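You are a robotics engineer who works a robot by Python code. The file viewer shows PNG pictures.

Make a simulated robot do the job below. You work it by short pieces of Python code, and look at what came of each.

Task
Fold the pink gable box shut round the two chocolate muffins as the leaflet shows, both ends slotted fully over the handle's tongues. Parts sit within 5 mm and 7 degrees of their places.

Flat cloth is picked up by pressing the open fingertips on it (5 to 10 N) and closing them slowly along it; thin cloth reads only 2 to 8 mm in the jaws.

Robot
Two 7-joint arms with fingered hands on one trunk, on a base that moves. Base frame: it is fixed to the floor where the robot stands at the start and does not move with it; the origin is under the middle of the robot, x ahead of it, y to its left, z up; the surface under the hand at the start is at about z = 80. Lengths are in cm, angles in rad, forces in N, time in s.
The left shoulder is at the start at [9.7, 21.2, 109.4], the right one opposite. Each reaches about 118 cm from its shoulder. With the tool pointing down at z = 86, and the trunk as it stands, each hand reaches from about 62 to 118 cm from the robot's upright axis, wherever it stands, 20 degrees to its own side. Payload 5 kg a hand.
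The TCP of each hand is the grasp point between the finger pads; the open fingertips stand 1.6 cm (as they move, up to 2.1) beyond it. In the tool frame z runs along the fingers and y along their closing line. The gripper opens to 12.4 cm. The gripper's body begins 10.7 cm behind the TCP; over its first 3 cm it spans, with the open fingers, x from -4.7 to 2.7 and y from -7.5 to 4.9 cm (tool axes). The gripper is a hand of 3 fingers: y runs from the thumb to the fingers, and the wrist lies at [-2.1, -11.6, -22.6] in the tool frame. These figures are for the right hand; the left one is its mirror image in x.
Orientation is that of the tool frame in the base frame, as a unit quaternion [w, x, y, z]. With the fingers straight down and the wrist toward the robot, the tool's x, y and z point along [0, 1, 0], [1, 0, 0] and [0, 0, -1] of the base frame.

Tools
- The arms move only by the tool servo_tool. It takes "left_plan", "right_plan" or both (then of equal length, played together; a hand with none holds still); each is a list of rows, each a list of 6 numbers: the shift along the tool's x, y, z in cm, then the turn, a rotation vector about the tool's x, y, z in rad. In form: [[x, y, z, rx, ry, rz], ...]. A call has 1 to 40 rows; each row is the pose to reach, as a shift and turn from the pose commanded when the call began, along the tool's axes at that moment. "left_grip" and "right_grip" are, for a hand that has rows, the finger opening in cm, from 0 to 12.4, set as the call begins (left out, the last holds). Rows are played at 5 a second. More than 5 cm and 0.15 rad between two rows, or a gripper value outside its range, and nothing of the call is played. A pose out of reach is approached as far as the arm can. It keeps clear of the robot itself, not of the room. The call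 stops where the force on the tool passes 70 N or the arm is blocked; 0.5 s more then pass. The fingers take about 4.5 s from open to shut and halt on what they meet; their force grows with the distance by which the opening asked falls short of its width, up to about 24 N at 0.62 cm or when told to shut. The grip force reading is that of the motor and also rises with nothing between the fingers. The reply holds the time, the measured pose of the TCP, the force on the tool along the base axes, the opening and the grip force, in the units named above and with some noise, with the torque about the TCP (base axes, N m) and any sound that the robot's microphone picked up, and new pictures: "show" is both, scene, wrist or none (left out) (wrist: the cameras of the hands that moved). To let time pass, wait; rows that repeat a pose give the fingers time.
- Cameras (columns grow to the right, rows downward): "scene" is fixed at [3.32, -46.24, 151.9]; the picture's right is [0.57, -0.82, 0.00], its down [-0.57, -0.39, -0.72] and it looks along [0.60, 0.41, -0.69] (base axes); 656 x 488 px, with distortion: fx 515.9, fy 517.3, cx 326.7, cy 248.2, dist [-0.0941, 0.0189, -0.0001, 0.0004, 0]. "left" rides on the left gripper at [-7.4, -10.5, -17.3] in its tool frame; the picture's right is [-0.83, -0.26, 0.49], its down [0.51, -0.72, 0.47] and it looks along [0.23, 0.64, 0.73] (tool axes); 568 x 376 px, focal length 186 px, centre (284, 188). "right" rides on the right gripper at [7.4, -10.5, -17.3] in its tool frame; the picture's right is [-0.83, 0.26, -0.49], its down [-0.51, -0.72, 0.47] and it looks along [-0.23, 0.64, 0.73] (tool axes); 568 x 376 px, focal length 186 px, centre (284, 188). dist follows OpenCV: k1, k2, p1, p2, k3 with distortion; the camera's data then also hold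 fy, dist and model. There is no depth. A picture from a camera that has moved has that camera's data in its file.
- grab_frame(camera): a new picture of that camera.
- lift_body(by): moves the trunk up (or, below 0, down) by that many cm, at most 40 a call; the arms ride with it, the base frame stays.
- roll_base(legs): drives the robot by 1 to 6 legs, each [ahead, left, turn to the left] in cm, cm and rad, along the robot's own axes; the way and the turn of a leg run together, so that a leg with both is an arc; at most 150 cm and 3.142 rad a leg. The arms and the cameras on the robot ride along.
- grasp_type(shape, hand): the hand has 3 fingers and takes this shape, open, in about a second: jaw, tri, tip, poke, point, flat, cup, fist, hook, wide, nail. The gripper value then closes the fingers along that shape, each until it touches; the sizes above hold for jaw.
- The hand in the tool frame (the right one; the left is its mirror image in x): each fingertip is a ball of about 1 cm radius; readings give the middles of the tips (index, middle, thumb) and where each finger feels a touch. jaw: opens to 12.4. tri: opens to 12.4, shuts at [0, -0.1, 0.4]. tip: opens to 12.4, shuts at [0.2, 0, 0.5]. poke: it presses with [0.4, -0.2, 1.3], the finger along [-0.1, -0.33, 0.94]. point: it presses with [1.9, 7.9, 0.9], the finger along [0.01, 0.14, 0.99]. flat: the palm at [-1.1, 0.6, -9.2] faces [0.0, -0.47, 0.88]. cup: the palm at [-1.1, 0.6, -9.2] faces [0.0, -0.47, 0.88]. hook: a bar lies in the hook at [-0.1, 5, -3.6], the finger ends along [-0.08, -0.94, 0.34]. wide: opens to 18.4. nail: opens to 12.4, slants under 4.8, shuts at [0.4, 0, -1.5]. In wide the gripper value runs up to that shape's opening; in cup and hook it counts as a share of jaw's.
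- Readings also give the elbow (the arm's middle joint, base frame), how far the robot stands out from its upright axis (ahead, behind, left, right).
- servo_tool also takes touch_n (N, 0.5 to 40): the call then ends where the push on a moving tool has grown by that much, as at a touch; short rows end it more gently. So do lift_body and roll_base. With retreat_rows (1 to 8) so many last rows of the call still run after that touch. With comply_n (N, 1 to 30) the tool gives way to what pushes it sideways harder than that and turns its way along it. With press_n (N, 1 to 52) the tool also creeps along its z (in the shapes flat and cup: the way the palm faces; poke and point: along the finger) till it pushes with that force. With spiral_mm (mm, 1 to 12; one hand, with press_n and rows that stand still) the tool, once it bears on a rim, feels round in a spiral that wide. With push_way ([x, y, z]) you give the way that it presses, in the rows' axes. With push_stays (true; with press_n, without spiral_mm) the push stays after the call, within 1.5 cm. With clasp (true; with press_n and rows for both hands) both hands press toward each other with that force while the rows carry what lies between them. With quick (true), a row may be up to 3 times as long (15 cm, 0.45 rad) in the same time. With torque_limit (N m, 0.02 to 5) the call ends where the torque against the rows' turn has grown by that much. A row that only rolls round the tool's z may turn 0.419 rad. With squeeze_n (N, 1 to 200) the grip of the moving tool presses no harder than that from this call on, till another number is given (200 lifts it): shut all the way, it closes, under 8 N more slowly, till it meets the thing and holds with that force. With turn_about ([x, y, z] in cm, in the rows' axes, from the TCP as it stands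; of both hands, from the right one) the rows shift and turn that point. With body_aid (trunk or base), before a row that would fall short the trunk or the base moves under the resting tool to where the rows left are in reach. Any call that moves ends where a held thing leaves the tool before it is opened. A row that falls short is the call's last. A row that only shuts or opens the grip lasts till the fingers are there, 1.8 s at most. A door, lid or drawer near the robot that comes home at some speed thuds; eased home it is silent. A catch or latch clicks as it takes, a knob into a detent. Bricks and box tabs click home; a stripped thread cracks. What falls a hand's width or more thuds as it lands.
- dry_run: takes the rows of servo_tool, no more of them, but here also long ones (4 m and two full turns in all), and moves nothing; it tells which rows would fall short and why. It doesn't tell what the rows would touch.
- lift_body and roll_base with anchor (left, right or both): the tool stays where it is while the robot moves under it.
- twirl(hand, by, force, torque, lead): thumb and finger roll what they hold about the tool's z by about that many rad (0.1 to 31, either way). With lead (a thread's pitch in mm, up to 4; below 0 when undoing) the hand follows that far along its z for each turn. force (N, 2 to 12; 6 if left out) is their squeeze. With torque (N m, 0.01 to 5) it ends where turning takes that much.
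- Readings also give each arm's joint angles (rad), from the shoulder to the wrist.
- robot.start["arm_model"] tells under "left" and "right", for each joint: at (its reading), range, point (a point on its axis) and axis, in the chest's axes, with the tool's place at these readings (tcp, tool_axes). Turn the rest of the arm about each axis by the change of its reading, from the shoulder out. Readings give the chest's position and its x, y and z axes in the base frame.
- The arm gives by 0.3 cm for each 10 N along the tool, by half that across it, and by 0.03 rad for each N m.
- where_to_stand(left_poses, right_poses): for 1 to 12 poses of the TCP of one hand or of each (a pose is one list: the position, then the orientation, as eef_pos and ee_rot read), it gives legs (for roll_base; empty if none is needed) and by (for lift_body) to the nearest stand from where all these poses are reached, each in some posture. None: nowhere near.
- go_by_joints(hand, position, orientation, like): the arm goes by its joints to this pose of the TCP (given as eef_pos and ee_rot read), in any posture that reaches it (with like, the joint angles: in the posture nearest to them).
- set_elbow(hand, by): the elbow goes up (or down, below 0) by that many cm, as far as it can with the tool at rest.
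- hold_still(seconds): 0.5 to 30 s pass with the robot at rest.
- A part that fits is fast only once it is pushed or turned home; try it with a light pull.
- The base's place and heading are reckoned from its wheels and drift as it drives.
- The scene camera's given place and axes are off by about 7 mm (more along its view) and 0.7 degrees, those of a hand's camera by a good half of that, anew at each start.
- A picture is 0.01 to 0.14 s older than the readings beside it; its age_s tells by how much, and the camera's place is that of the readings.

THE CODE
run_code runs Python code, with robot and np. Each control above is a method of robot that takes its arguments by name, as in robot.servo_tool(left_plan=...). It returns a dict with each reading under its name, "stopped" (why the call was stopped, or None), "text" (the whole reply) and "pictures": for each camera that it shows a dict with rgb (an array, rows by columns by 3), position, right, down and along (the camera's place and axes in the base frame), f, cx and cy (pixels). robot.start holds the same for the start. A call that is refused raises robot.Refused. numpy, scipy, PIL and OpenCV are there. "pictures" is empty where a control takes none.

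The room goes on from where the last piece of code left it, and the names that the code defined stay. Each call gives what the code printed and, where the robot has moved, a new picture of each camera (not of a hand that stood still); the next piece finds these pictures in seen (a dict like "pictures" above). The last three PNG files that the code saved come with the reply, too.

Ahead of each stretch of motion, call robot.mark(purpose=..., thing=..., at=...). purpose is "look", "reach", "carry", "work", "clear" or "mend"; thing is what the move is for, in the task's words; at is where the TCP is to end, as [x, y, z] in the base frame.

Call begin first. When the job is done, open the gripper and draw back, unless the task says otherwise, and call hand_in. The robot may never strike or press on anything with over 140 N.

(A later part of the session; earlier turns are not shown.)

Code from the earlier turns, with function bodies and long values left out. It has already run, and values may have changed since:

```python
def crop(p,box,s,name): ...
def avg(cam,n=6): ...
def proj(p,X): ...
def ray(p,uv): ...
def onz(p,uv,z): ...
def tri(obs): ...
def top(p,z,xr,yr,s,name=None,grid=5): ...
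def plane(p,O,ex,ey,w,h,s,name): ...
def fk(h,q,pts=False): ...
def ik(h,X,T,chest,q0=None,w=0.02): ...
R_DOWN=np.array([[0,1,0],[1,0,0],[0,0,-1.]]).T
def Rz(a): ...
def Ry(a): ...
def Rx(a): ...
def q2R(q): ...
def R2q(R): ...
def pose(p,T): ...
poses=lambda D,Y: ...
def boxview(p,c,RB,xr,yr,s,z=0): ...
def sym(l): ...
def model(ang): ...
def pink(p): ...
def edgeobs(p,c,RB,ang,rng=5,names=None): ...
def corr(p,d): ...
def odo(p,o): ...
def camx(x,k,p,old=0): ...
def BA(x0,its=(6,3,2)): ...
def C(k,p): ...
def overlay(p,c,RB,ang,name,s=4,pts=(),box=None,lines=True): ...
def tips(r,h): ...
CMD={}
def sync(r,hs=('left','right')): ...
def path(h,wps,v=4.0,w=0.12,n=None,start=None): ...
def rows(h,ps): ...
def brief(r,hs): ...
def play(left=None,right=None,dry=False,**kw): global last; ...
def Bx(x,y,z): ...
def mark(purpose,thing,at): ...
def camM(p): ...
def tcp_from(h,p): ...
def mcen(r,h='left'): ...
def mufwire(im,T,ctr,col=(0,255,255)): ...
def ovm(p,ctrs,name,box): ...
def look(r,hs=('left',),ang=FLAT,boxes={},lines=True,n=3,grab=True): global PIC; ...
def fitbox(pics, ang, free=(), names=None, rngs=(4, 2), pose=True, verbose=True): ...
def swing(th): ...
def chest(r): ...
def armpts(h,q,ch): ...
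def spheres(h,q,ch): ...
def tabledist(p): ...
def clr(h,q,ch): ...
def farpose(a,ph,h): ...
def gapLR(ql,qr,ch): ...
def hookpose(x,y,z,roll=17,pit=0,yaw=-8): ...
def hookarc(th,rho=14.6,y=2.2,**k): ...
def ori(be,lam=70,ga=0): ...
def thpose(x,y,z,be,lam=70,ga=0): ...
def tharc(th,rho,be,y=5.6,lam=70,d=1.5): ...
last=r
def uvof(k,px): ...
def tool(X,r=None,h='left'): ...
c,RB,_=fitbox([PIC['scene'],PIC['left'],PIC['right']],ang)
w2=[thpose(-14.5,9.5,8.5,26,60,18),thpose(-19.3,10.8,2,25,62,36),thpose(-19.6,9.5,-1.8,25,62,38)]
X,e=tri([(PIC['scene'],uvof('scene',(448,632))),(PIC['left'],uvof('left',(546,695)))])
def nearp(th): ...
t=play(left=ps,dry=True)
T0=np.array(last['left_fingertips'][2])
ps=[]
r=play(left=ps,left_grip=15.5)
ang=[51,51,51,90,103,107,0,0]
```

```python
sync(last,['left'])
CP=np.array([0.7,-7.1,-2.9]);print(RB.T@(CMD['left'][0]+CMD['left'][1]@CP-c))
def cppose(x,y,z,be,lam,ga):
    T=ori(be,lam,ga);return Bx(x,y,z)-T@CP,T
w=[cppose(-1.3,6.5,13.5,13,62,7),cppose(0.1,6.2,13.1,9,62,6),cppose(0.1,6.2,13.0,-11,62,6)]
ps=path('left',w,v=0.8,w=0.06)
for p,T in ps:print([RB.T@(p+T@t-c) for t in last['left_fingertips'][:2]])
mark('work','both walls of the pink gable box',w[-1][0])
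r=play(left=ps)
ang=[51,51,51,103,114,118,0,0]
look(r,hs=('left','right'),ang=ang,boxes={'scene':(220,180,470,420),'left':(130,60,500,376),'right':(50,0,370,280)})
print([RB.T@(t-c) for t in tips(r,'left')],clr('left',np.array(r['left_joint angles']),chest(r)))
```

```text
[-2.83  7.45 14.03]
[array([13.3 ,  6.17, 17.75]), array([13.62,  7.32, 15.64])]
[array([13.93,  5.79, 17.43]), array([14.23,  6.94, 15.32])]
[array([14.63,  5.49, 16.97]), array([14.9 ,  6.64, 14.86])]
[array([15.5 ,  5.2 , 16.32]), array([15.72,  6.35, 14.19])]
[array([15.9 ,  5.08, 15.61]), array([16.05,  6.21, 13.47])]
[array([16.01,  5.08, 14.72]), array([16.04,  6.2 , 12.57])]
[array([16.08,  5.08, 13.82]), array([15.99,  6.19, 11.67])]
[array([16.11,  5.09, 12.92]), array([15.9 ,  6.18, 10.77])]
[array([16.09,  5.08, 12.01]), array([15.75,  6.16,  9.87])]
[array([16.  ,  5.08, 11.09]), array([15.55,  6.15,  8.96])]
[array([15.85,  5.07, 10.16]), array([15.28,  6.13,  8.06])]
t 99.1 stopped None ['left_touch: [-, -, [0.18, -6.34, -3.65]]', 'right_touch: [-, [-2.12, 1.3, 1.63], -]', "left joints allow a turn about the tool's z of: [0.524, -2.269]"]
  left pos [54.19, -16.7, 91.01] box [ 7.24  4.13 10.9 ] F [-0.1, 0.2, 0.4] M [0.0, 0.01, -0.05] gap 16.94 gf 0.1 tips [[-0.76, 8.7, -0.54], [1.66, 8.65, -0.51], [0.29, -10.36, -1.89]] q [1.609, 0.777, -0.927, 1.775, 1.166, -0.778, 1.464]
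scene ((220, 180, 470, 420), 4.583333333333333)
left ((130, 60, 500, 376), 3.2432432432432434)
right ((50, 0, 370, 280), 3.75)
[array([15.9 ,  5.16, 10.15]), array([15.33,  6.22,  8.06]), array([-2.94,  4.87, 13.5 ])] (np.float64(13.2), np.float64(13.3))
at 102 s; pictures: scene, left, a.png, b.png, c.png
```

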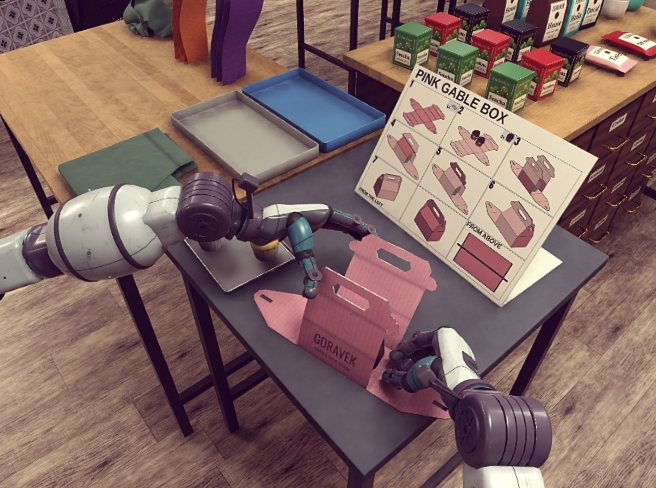

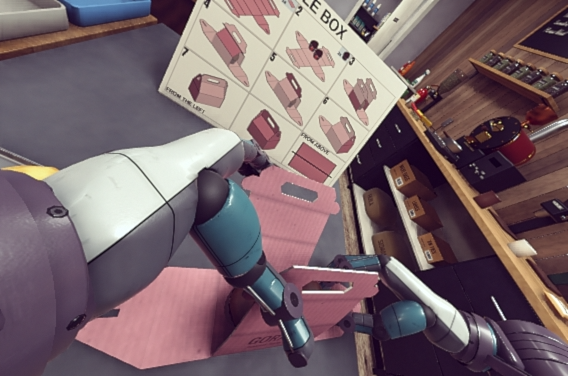

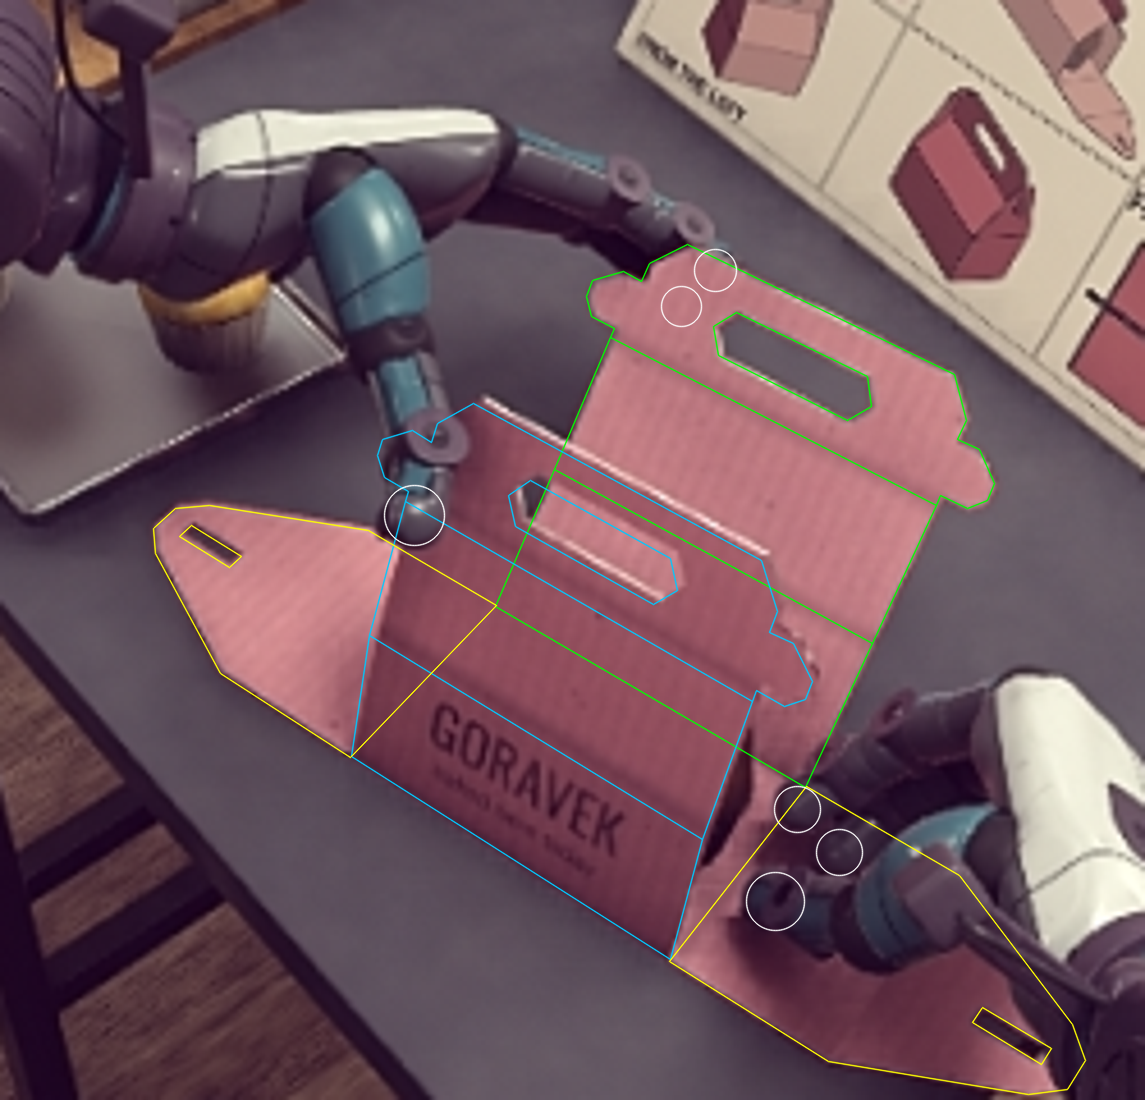

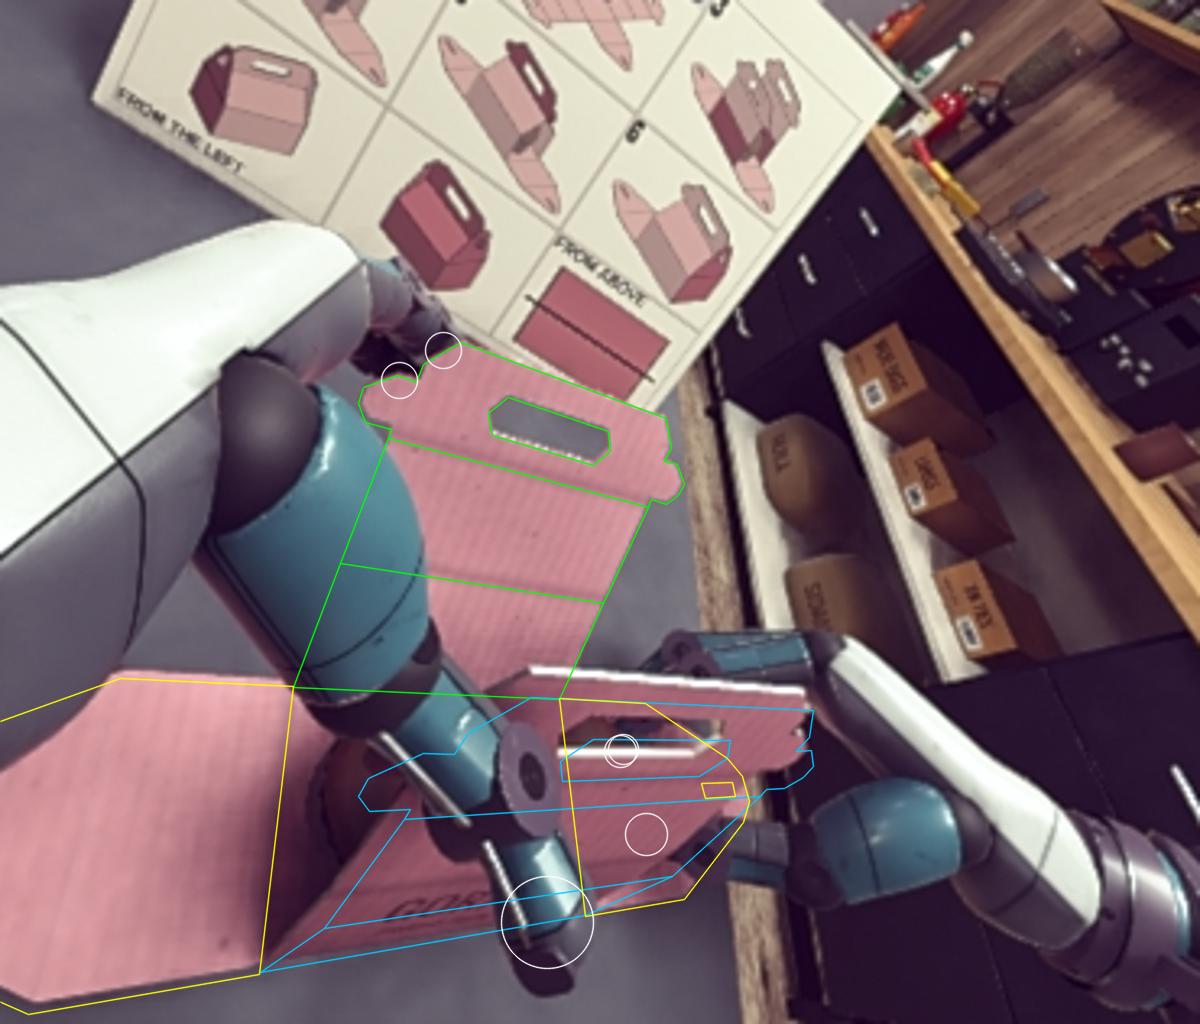

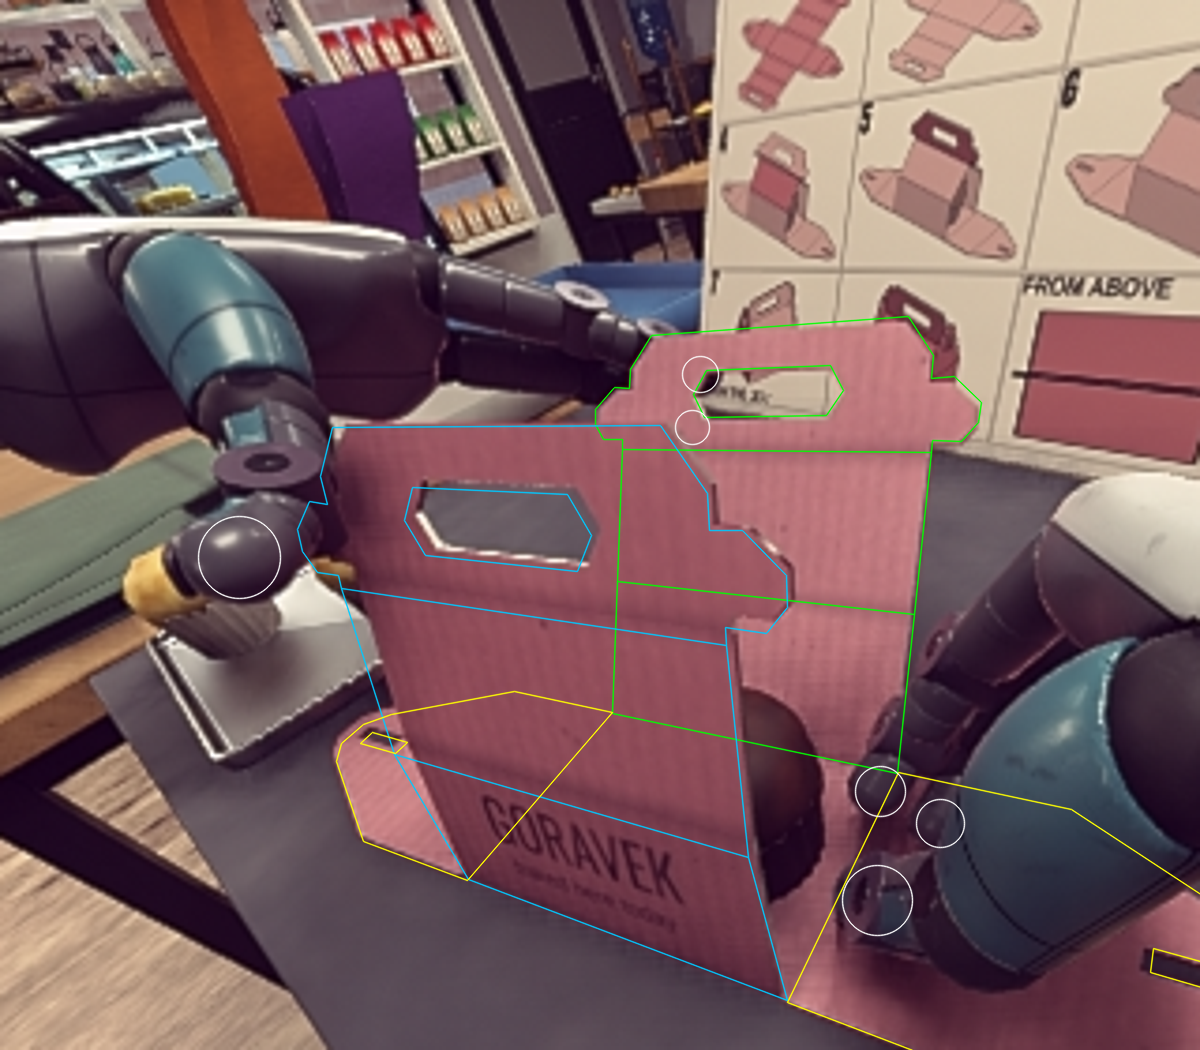

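```python
r=play(left=path('left',[cppose(-2.2,6.8,13.2,-9,62,5.5),cppose(-3.8,7.2,13.3,-5,62,5)],n=8),left_grip=10.5)
ang=[51,51,51,103,114,118,0,0];ang=[66,74,76,95,104,106,0,0]
look(r,hs=('left','right'),ang=ang,boxes={'scene':(220,180,470,420),'left':(130,60,500,376),'right':(50,0,370,280)})
print([RB.T@(t-c) for t in tips(r,'left')],clr('left',np.array(r['left_joint angles']),chest(r)))
```

```text
t 105.9 stopped None ['left_touch: [-, -, [0.59, -5.48, -3.4]]', 'right_touch: [-, [-2.1, 1.28, 1.58], -]', "left joints allow a turn about the tool's z of: [0.349, -2.618]"]
  left pos [50.34, -15.65, 92.1] box [ 3.35  5.03 11.99] F [-0.5, 0.2, 0.8] M [0.05, 0.03, -0.01] gap 14.54 gf 5.2 tips [[-0.89, 6.42, 0.54], [1.66, 6.58, 0.44], [-0.05, -9.43, -1.26]] q [1.56, 0.848, -0.909, 1.906, 1.066, -0.723, 1.503]
scene ((220, 180, 470, 420), 4.583333333333333)
left ((130, 60, 500, 376), 3.2432432432432434)
right ((50, 0, 370, 280), 3.75)
[array([ 9.85,  4.71, 11.96]), array([9.7 , 6.01, 9.76]), array([-6.05,  5.27, 13.44])] (np.float64(15.5), np.float64(16.5))
at 106 s; pictures: scene, left, a.png, b.png, c.png
```

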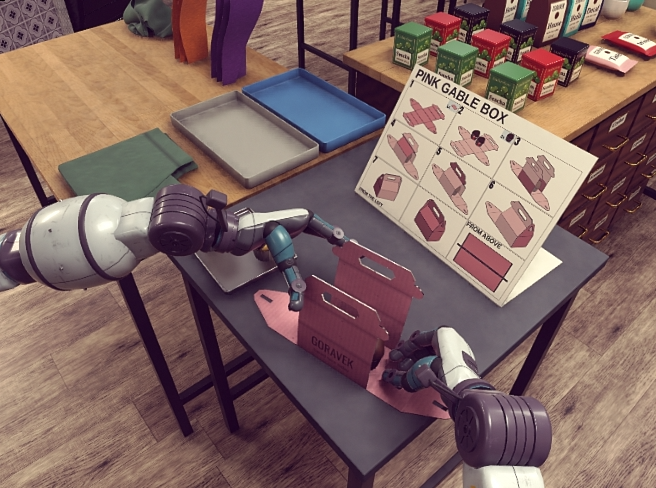

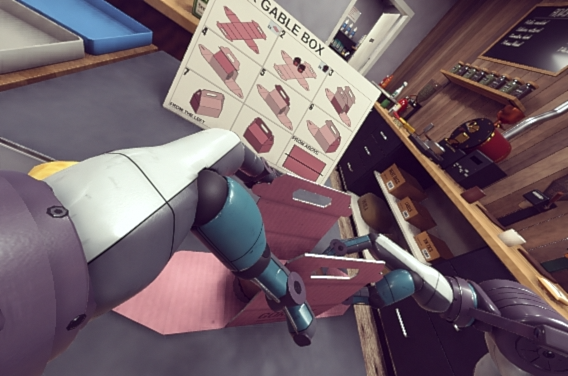

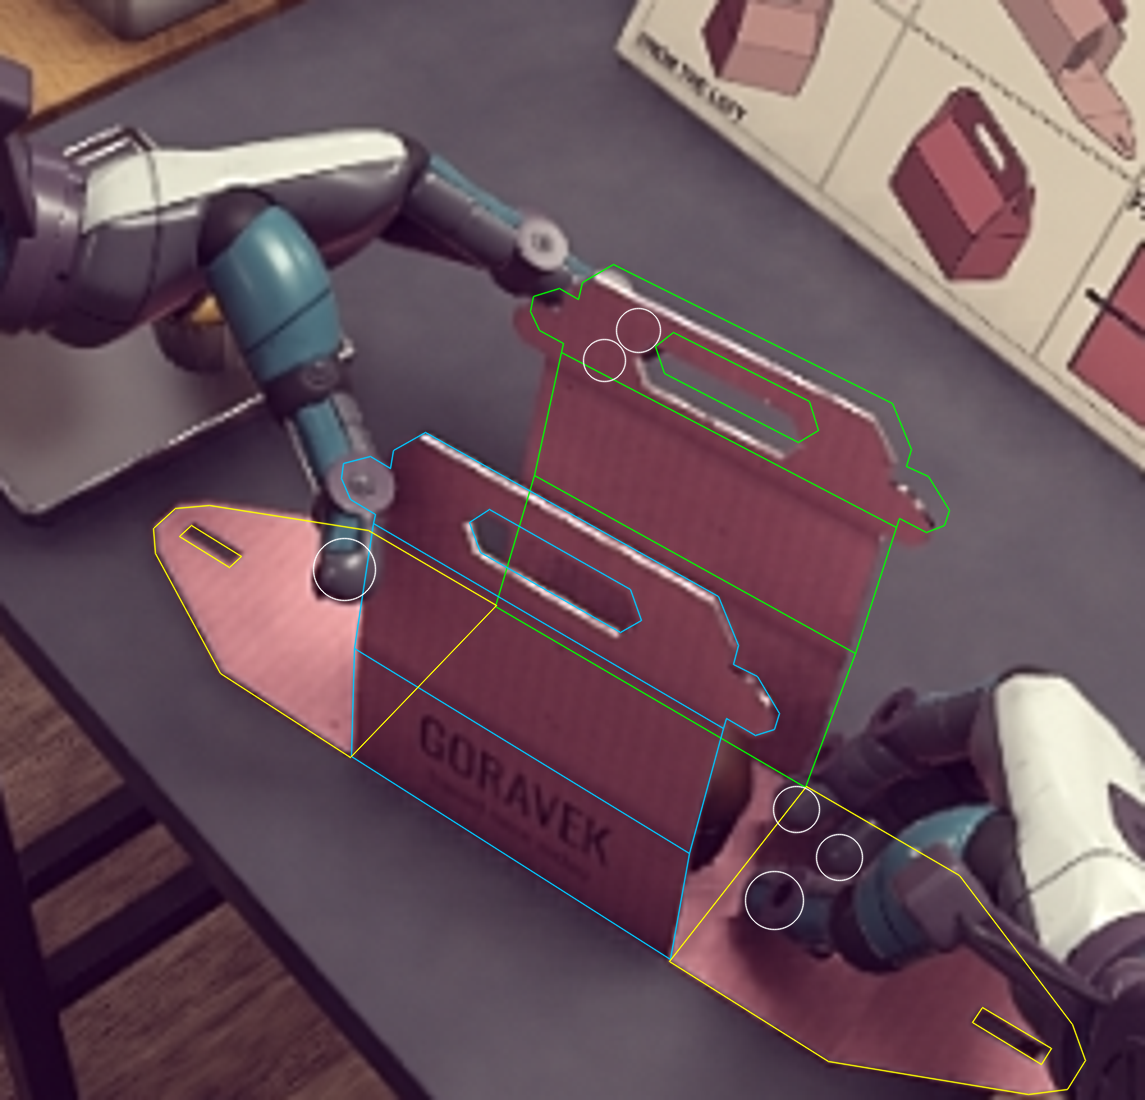

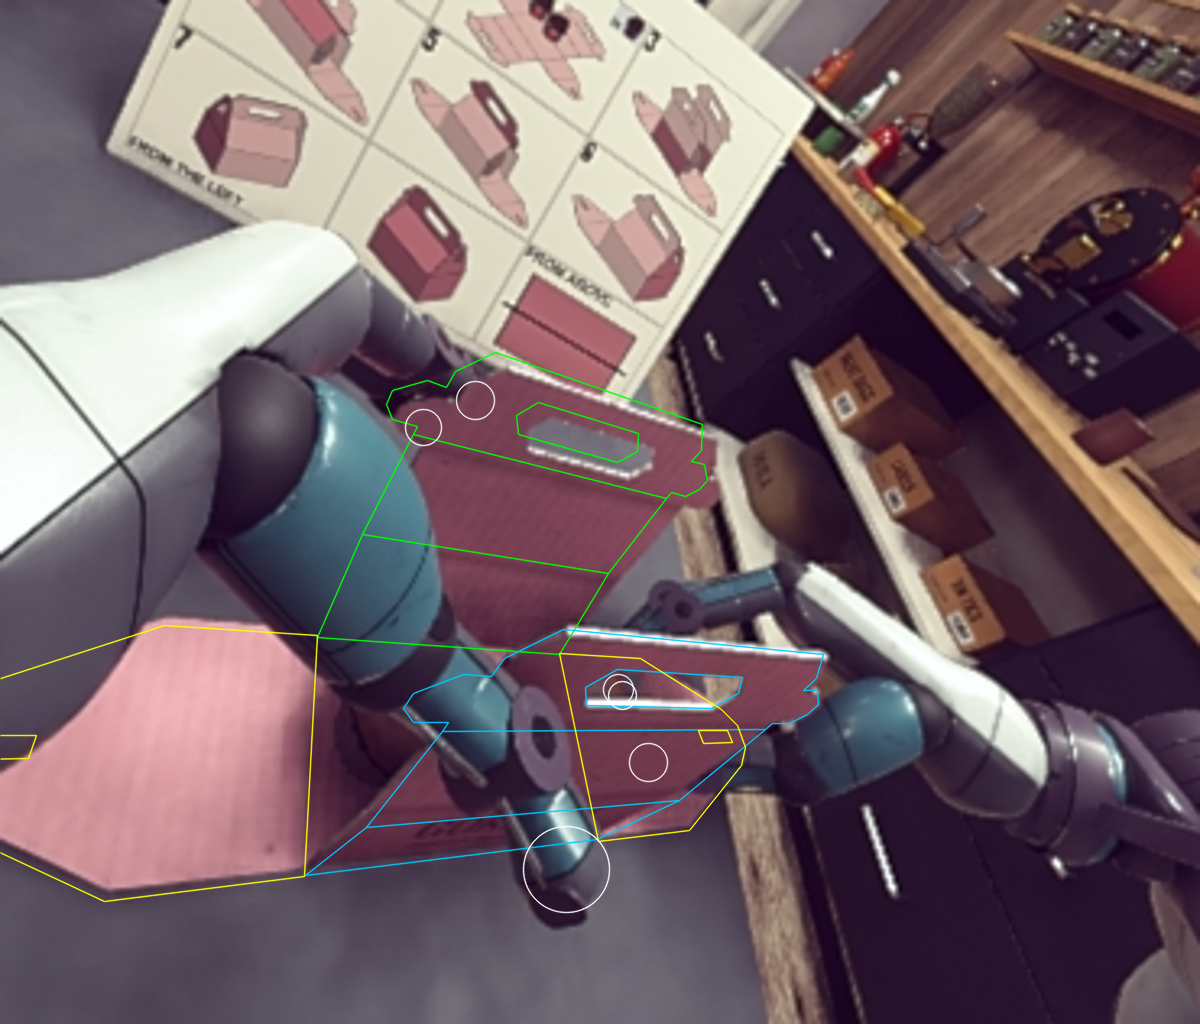

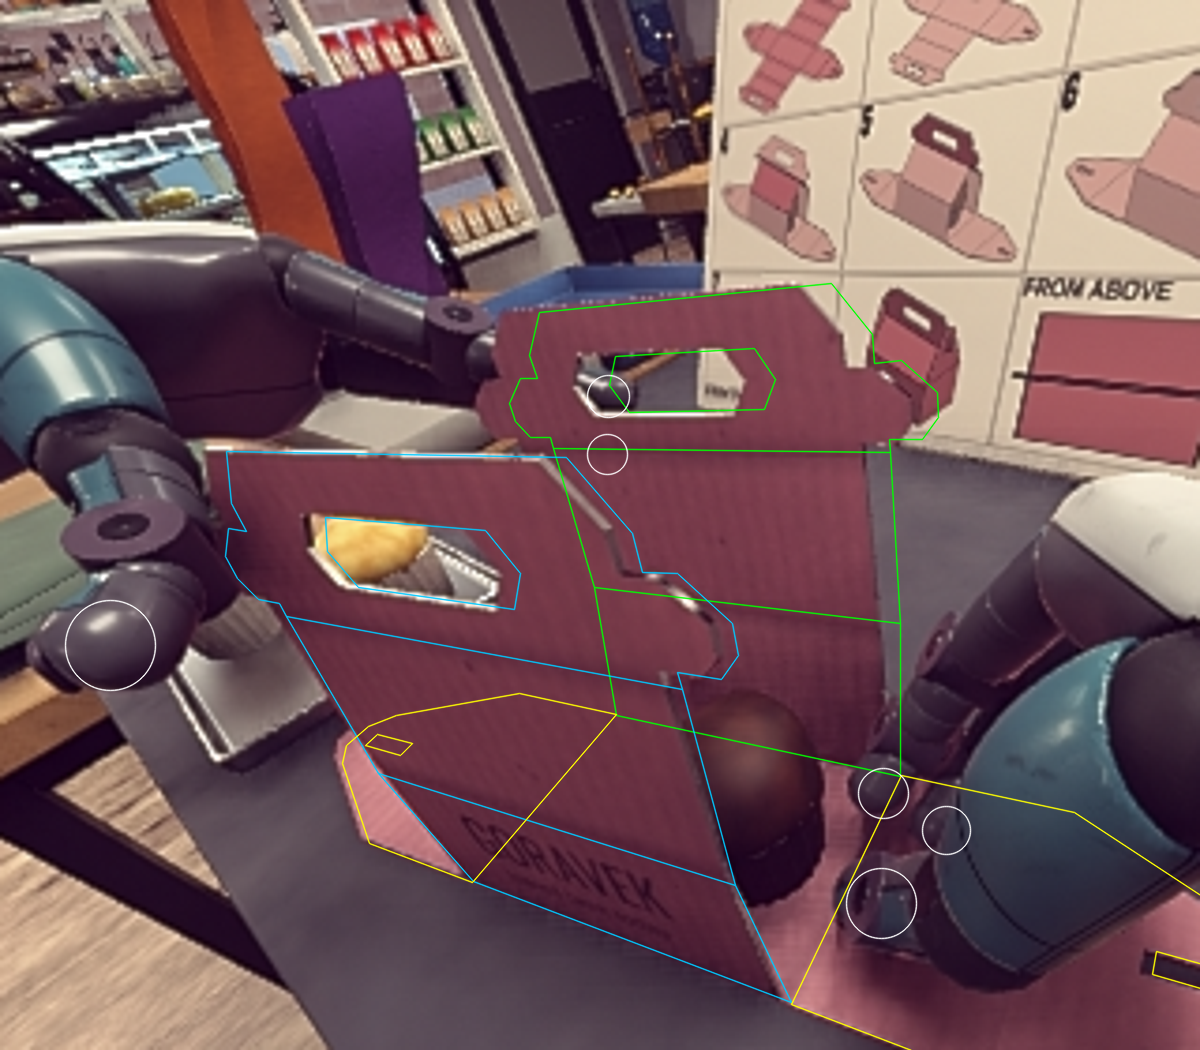

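```python
r=play(left=path('left',[(Bx(2.0,5.0,12.2),ori(-3,62,3))],n=5),left_grip=8,squeeze_n=14)
ang=[80,88,90,95,104,106,0,0]
look(r,hs=('left','right'),ang=ang,boxes={'scene':(220,180,470,420),'left':(130,60,500,376),'right':(50,0,370,280)})
print([RB.T@(t-c) for t in tips(r,'left')],clr('left',np.array(r['left_joint angles']),chest(r)))
```

```text
t 107.4 stopped None ['left_touch: [[-0.98, 4.32, -2.31], -, [0.08, -4.67, -3.1]]', 'right_touch: [-, [-2.1, 1.29, 1.48], -]', "left joints allow a turn about the tool's z of: [0.349, -2.269]"]
  left pos [49.11, -15.6, 92.18] box [ 2.12  5.03 12.07] F [-0.3, 0.0, -0.4] M [0.02, 0.05, 0.02] gap 14.06 gf 13.7 tips [[-0.76, 5.32, 0.83], [1.49, 5.96, 0.51], [0.03, -8.24, -0.58]] q [1.55, 0.869, -0.908, 1.932, 1.093, -0.693, 1.456]
scene ((220, 180, 470, 420), 4.583333333333333)
left ((130, 60, 500, 376), 3.2432432432432434)
right ((50, 0, 370, 280), 3.75)
[array([ 7.5 ,  4.23, 12.05]), array([ 7.96,  5.6 , 10.18]), array([-6.11,  5.12, 12.78])] (np.float64(16.1), np.float64(17.1))
at 107 s; pictures: scene, left, a.png, b.png, c.png
```

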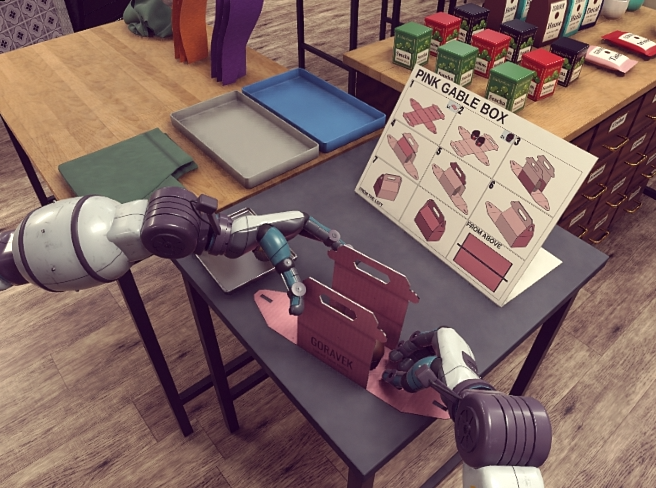

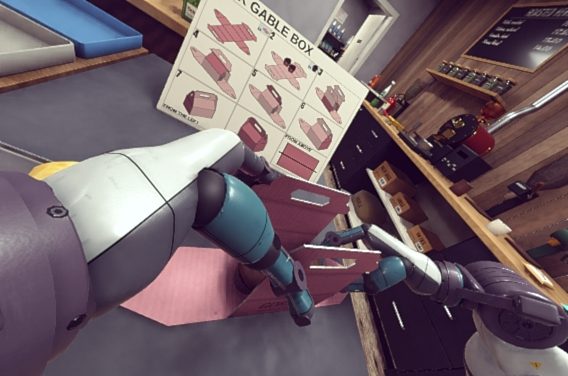

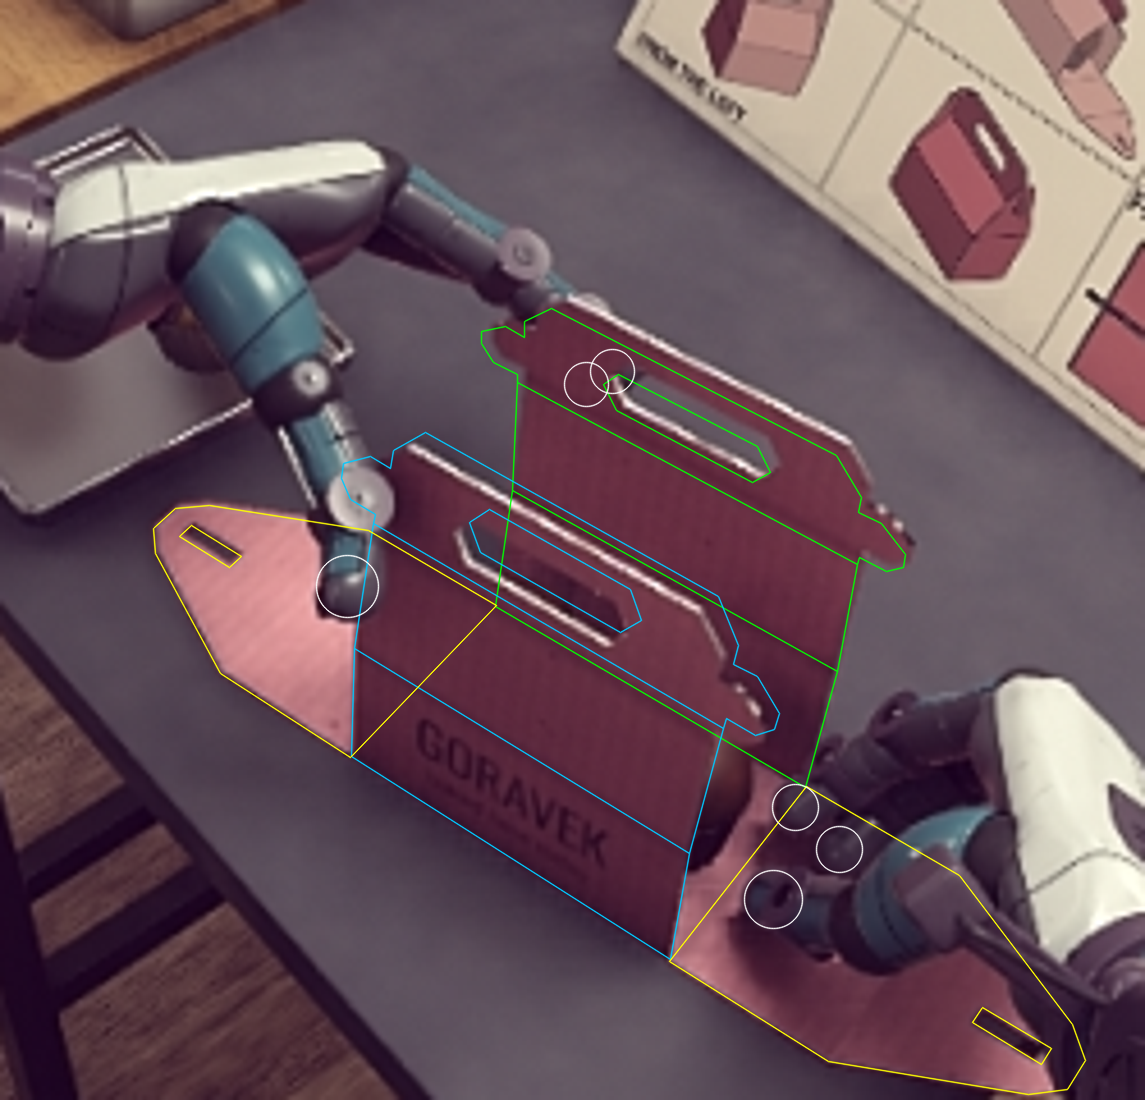

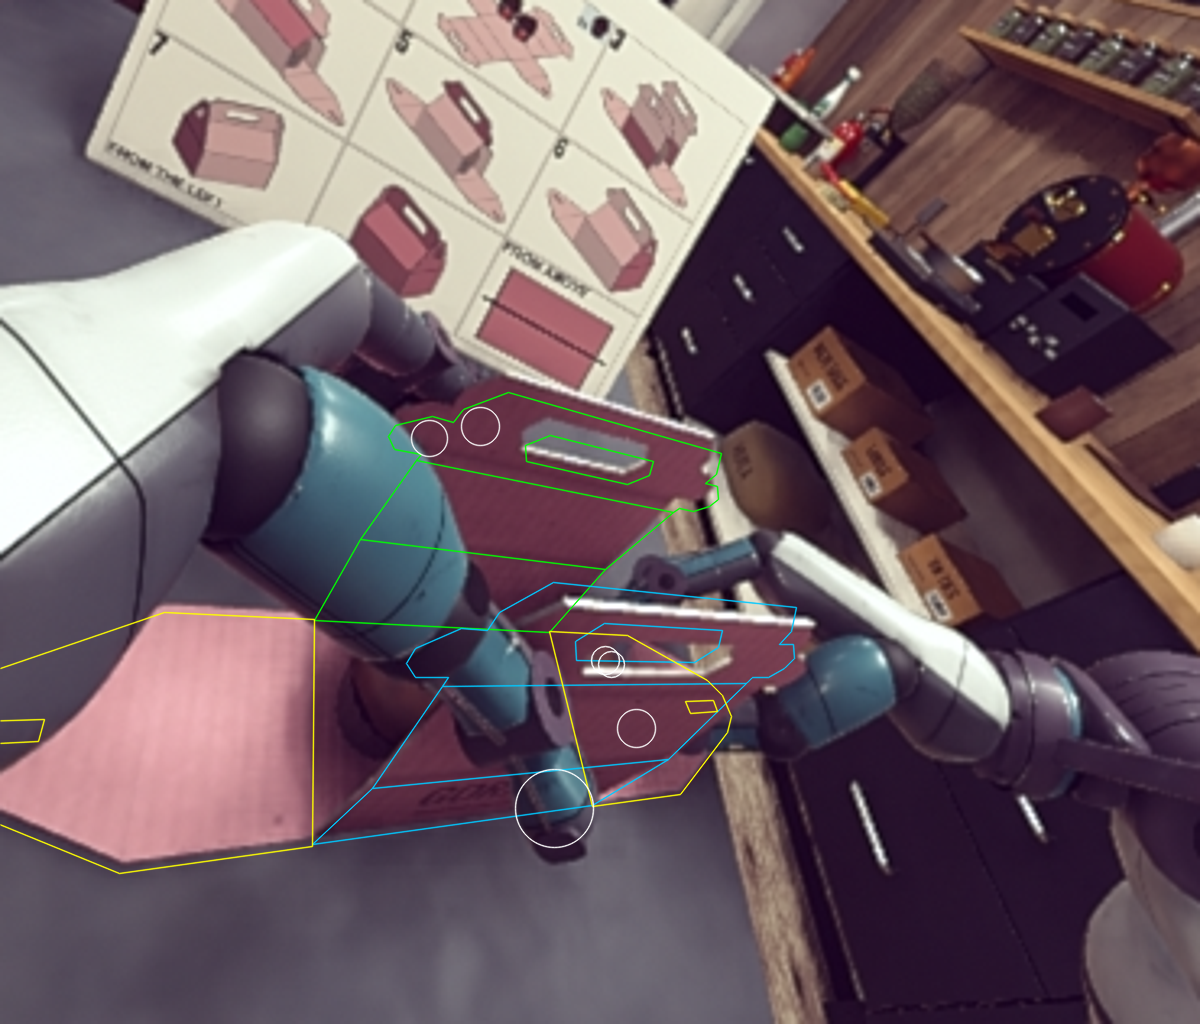

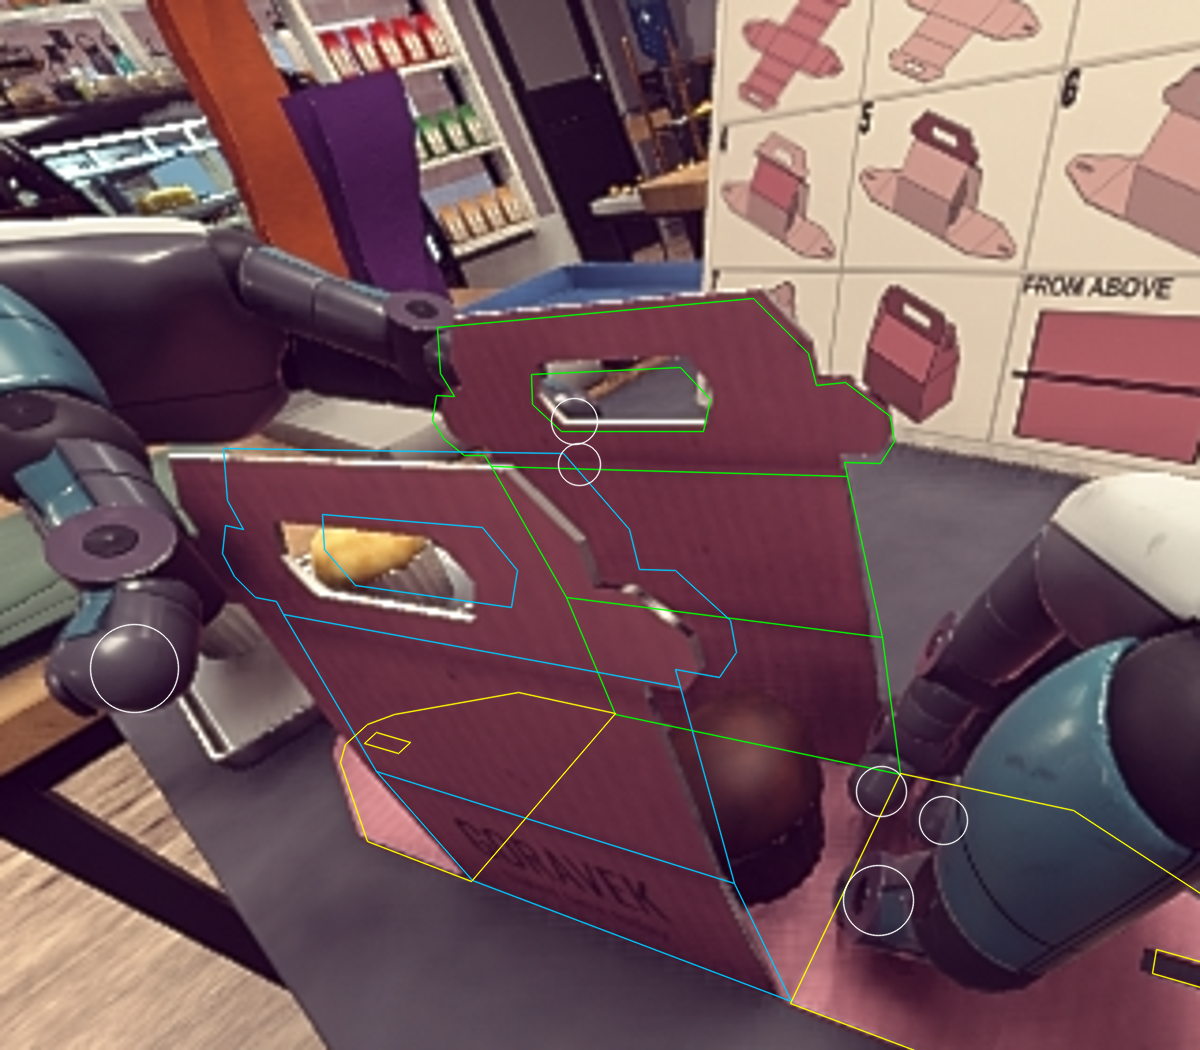

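```python
def rori(lean,yaw=0,pit=0):return RB@Rz(yaw)@Ry(-pit)@Rx(lean)@R_DOWN
sync(last,['right'])
pr0=RB.T@(CMD['right'][0]-c);print(pr0)
wr=[(Bx(pr0[0],pr0[1]-0.4,pr0[2]+1.6),CMD['right'][1]),(Bx(0,-10,6.8),rori(68))]
psr=path('right',wr,n=12)
psl=path('left',[(Bx(0.4,5.0,12.1),ori(-1,62,1))],n=8)
t=play(left=psl,right=psr+[(Bx(0,-5.3,6.8),rori(68))],dry=True)
assert 'every row' in t
mark('reach','both walls of the pink gable box',Bx(0,-5.3,6.8))
r=play(left=psl,right=psr,right_grip=12.2)
ang=[84,94,96,84,94,96,0,0]
look(r,hs=('left','right'),ang=ang,boxes={'scene':(220,180,500,440),'left':(130,60,500,376),'right':(50,50,400,376)})
print([RB.T@(t-c) for t in tips(r,'right')],clr('right',np.array(r['right_joint angles']),chest(r)))
```

```text
[ 0.15 -9.12  2.64]
dry 13 every row is in reach
left fingertips at the last pose, as now bent (base frame): [[52.6, -16.7, 92.4], [53.3, -15.3, 90.5], [39.2, -14.9, 92.5]]
right fingertips at the last pose, as now bent (base frame): [[48.4, -25.1, 87.2], [48.4, -26.1, 85.1], [44.9, -25.4, 86.5]]
t 110.9 stopped None ['left_touch: [[-1.01, 4.25, -2.38], -, -]', "left joints allow a turn about the tool's z of: [0.349, -2.269]", "right joints allow a turn about the tool's z of: [6.283, -0.349]"]
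  left pos [47.29, -15.62, 92.2] box [ 0.3   4.94 12.09] F [-0.1, -0.3, -1.3] M [0.01, 0.01, 0.07] gap 14.06 gf 13.9 tips [[-0.76, 5.32, 0.83], [1.49, 5.96, 0.51], [0.03, -8.24, -0.58]] q [1.531, 0.89, -0.904, 1.965, 1.11, -0.658, 1.408]
  right pos [46.52, -30.6, 86.71] box [  0.12 -10.06   6.6 ] F [-0.4, -0.6, 0.0] M [-0.02, 0.02, 0.0] gap 11.68 gf 0.1 tips [[0.95, 7.09, 0.4], [-1.7, 6.97, 0.51], [0.06, -7.08, 0.18]] q [1.098, 0.6, -0.305, 1.824, -1.777, 0.92, -2.36]
scene ((220, 180, 500, 440), 4.230769230769231)
left ((130, 60, 500, 376), 3.2432432432432434)
right ((50, 50, 400, 376), 3.374233128834356)
[array([ 7.21, -9.33,  7.27]), array([  7.08, -10.23,   4.78]), array([-6.96, -9.87,  6.64])] (np.float64(15.2), np.float64(50.5))
at 111 s; pictures: scene, right, left, a.png, b.png, c.png
```

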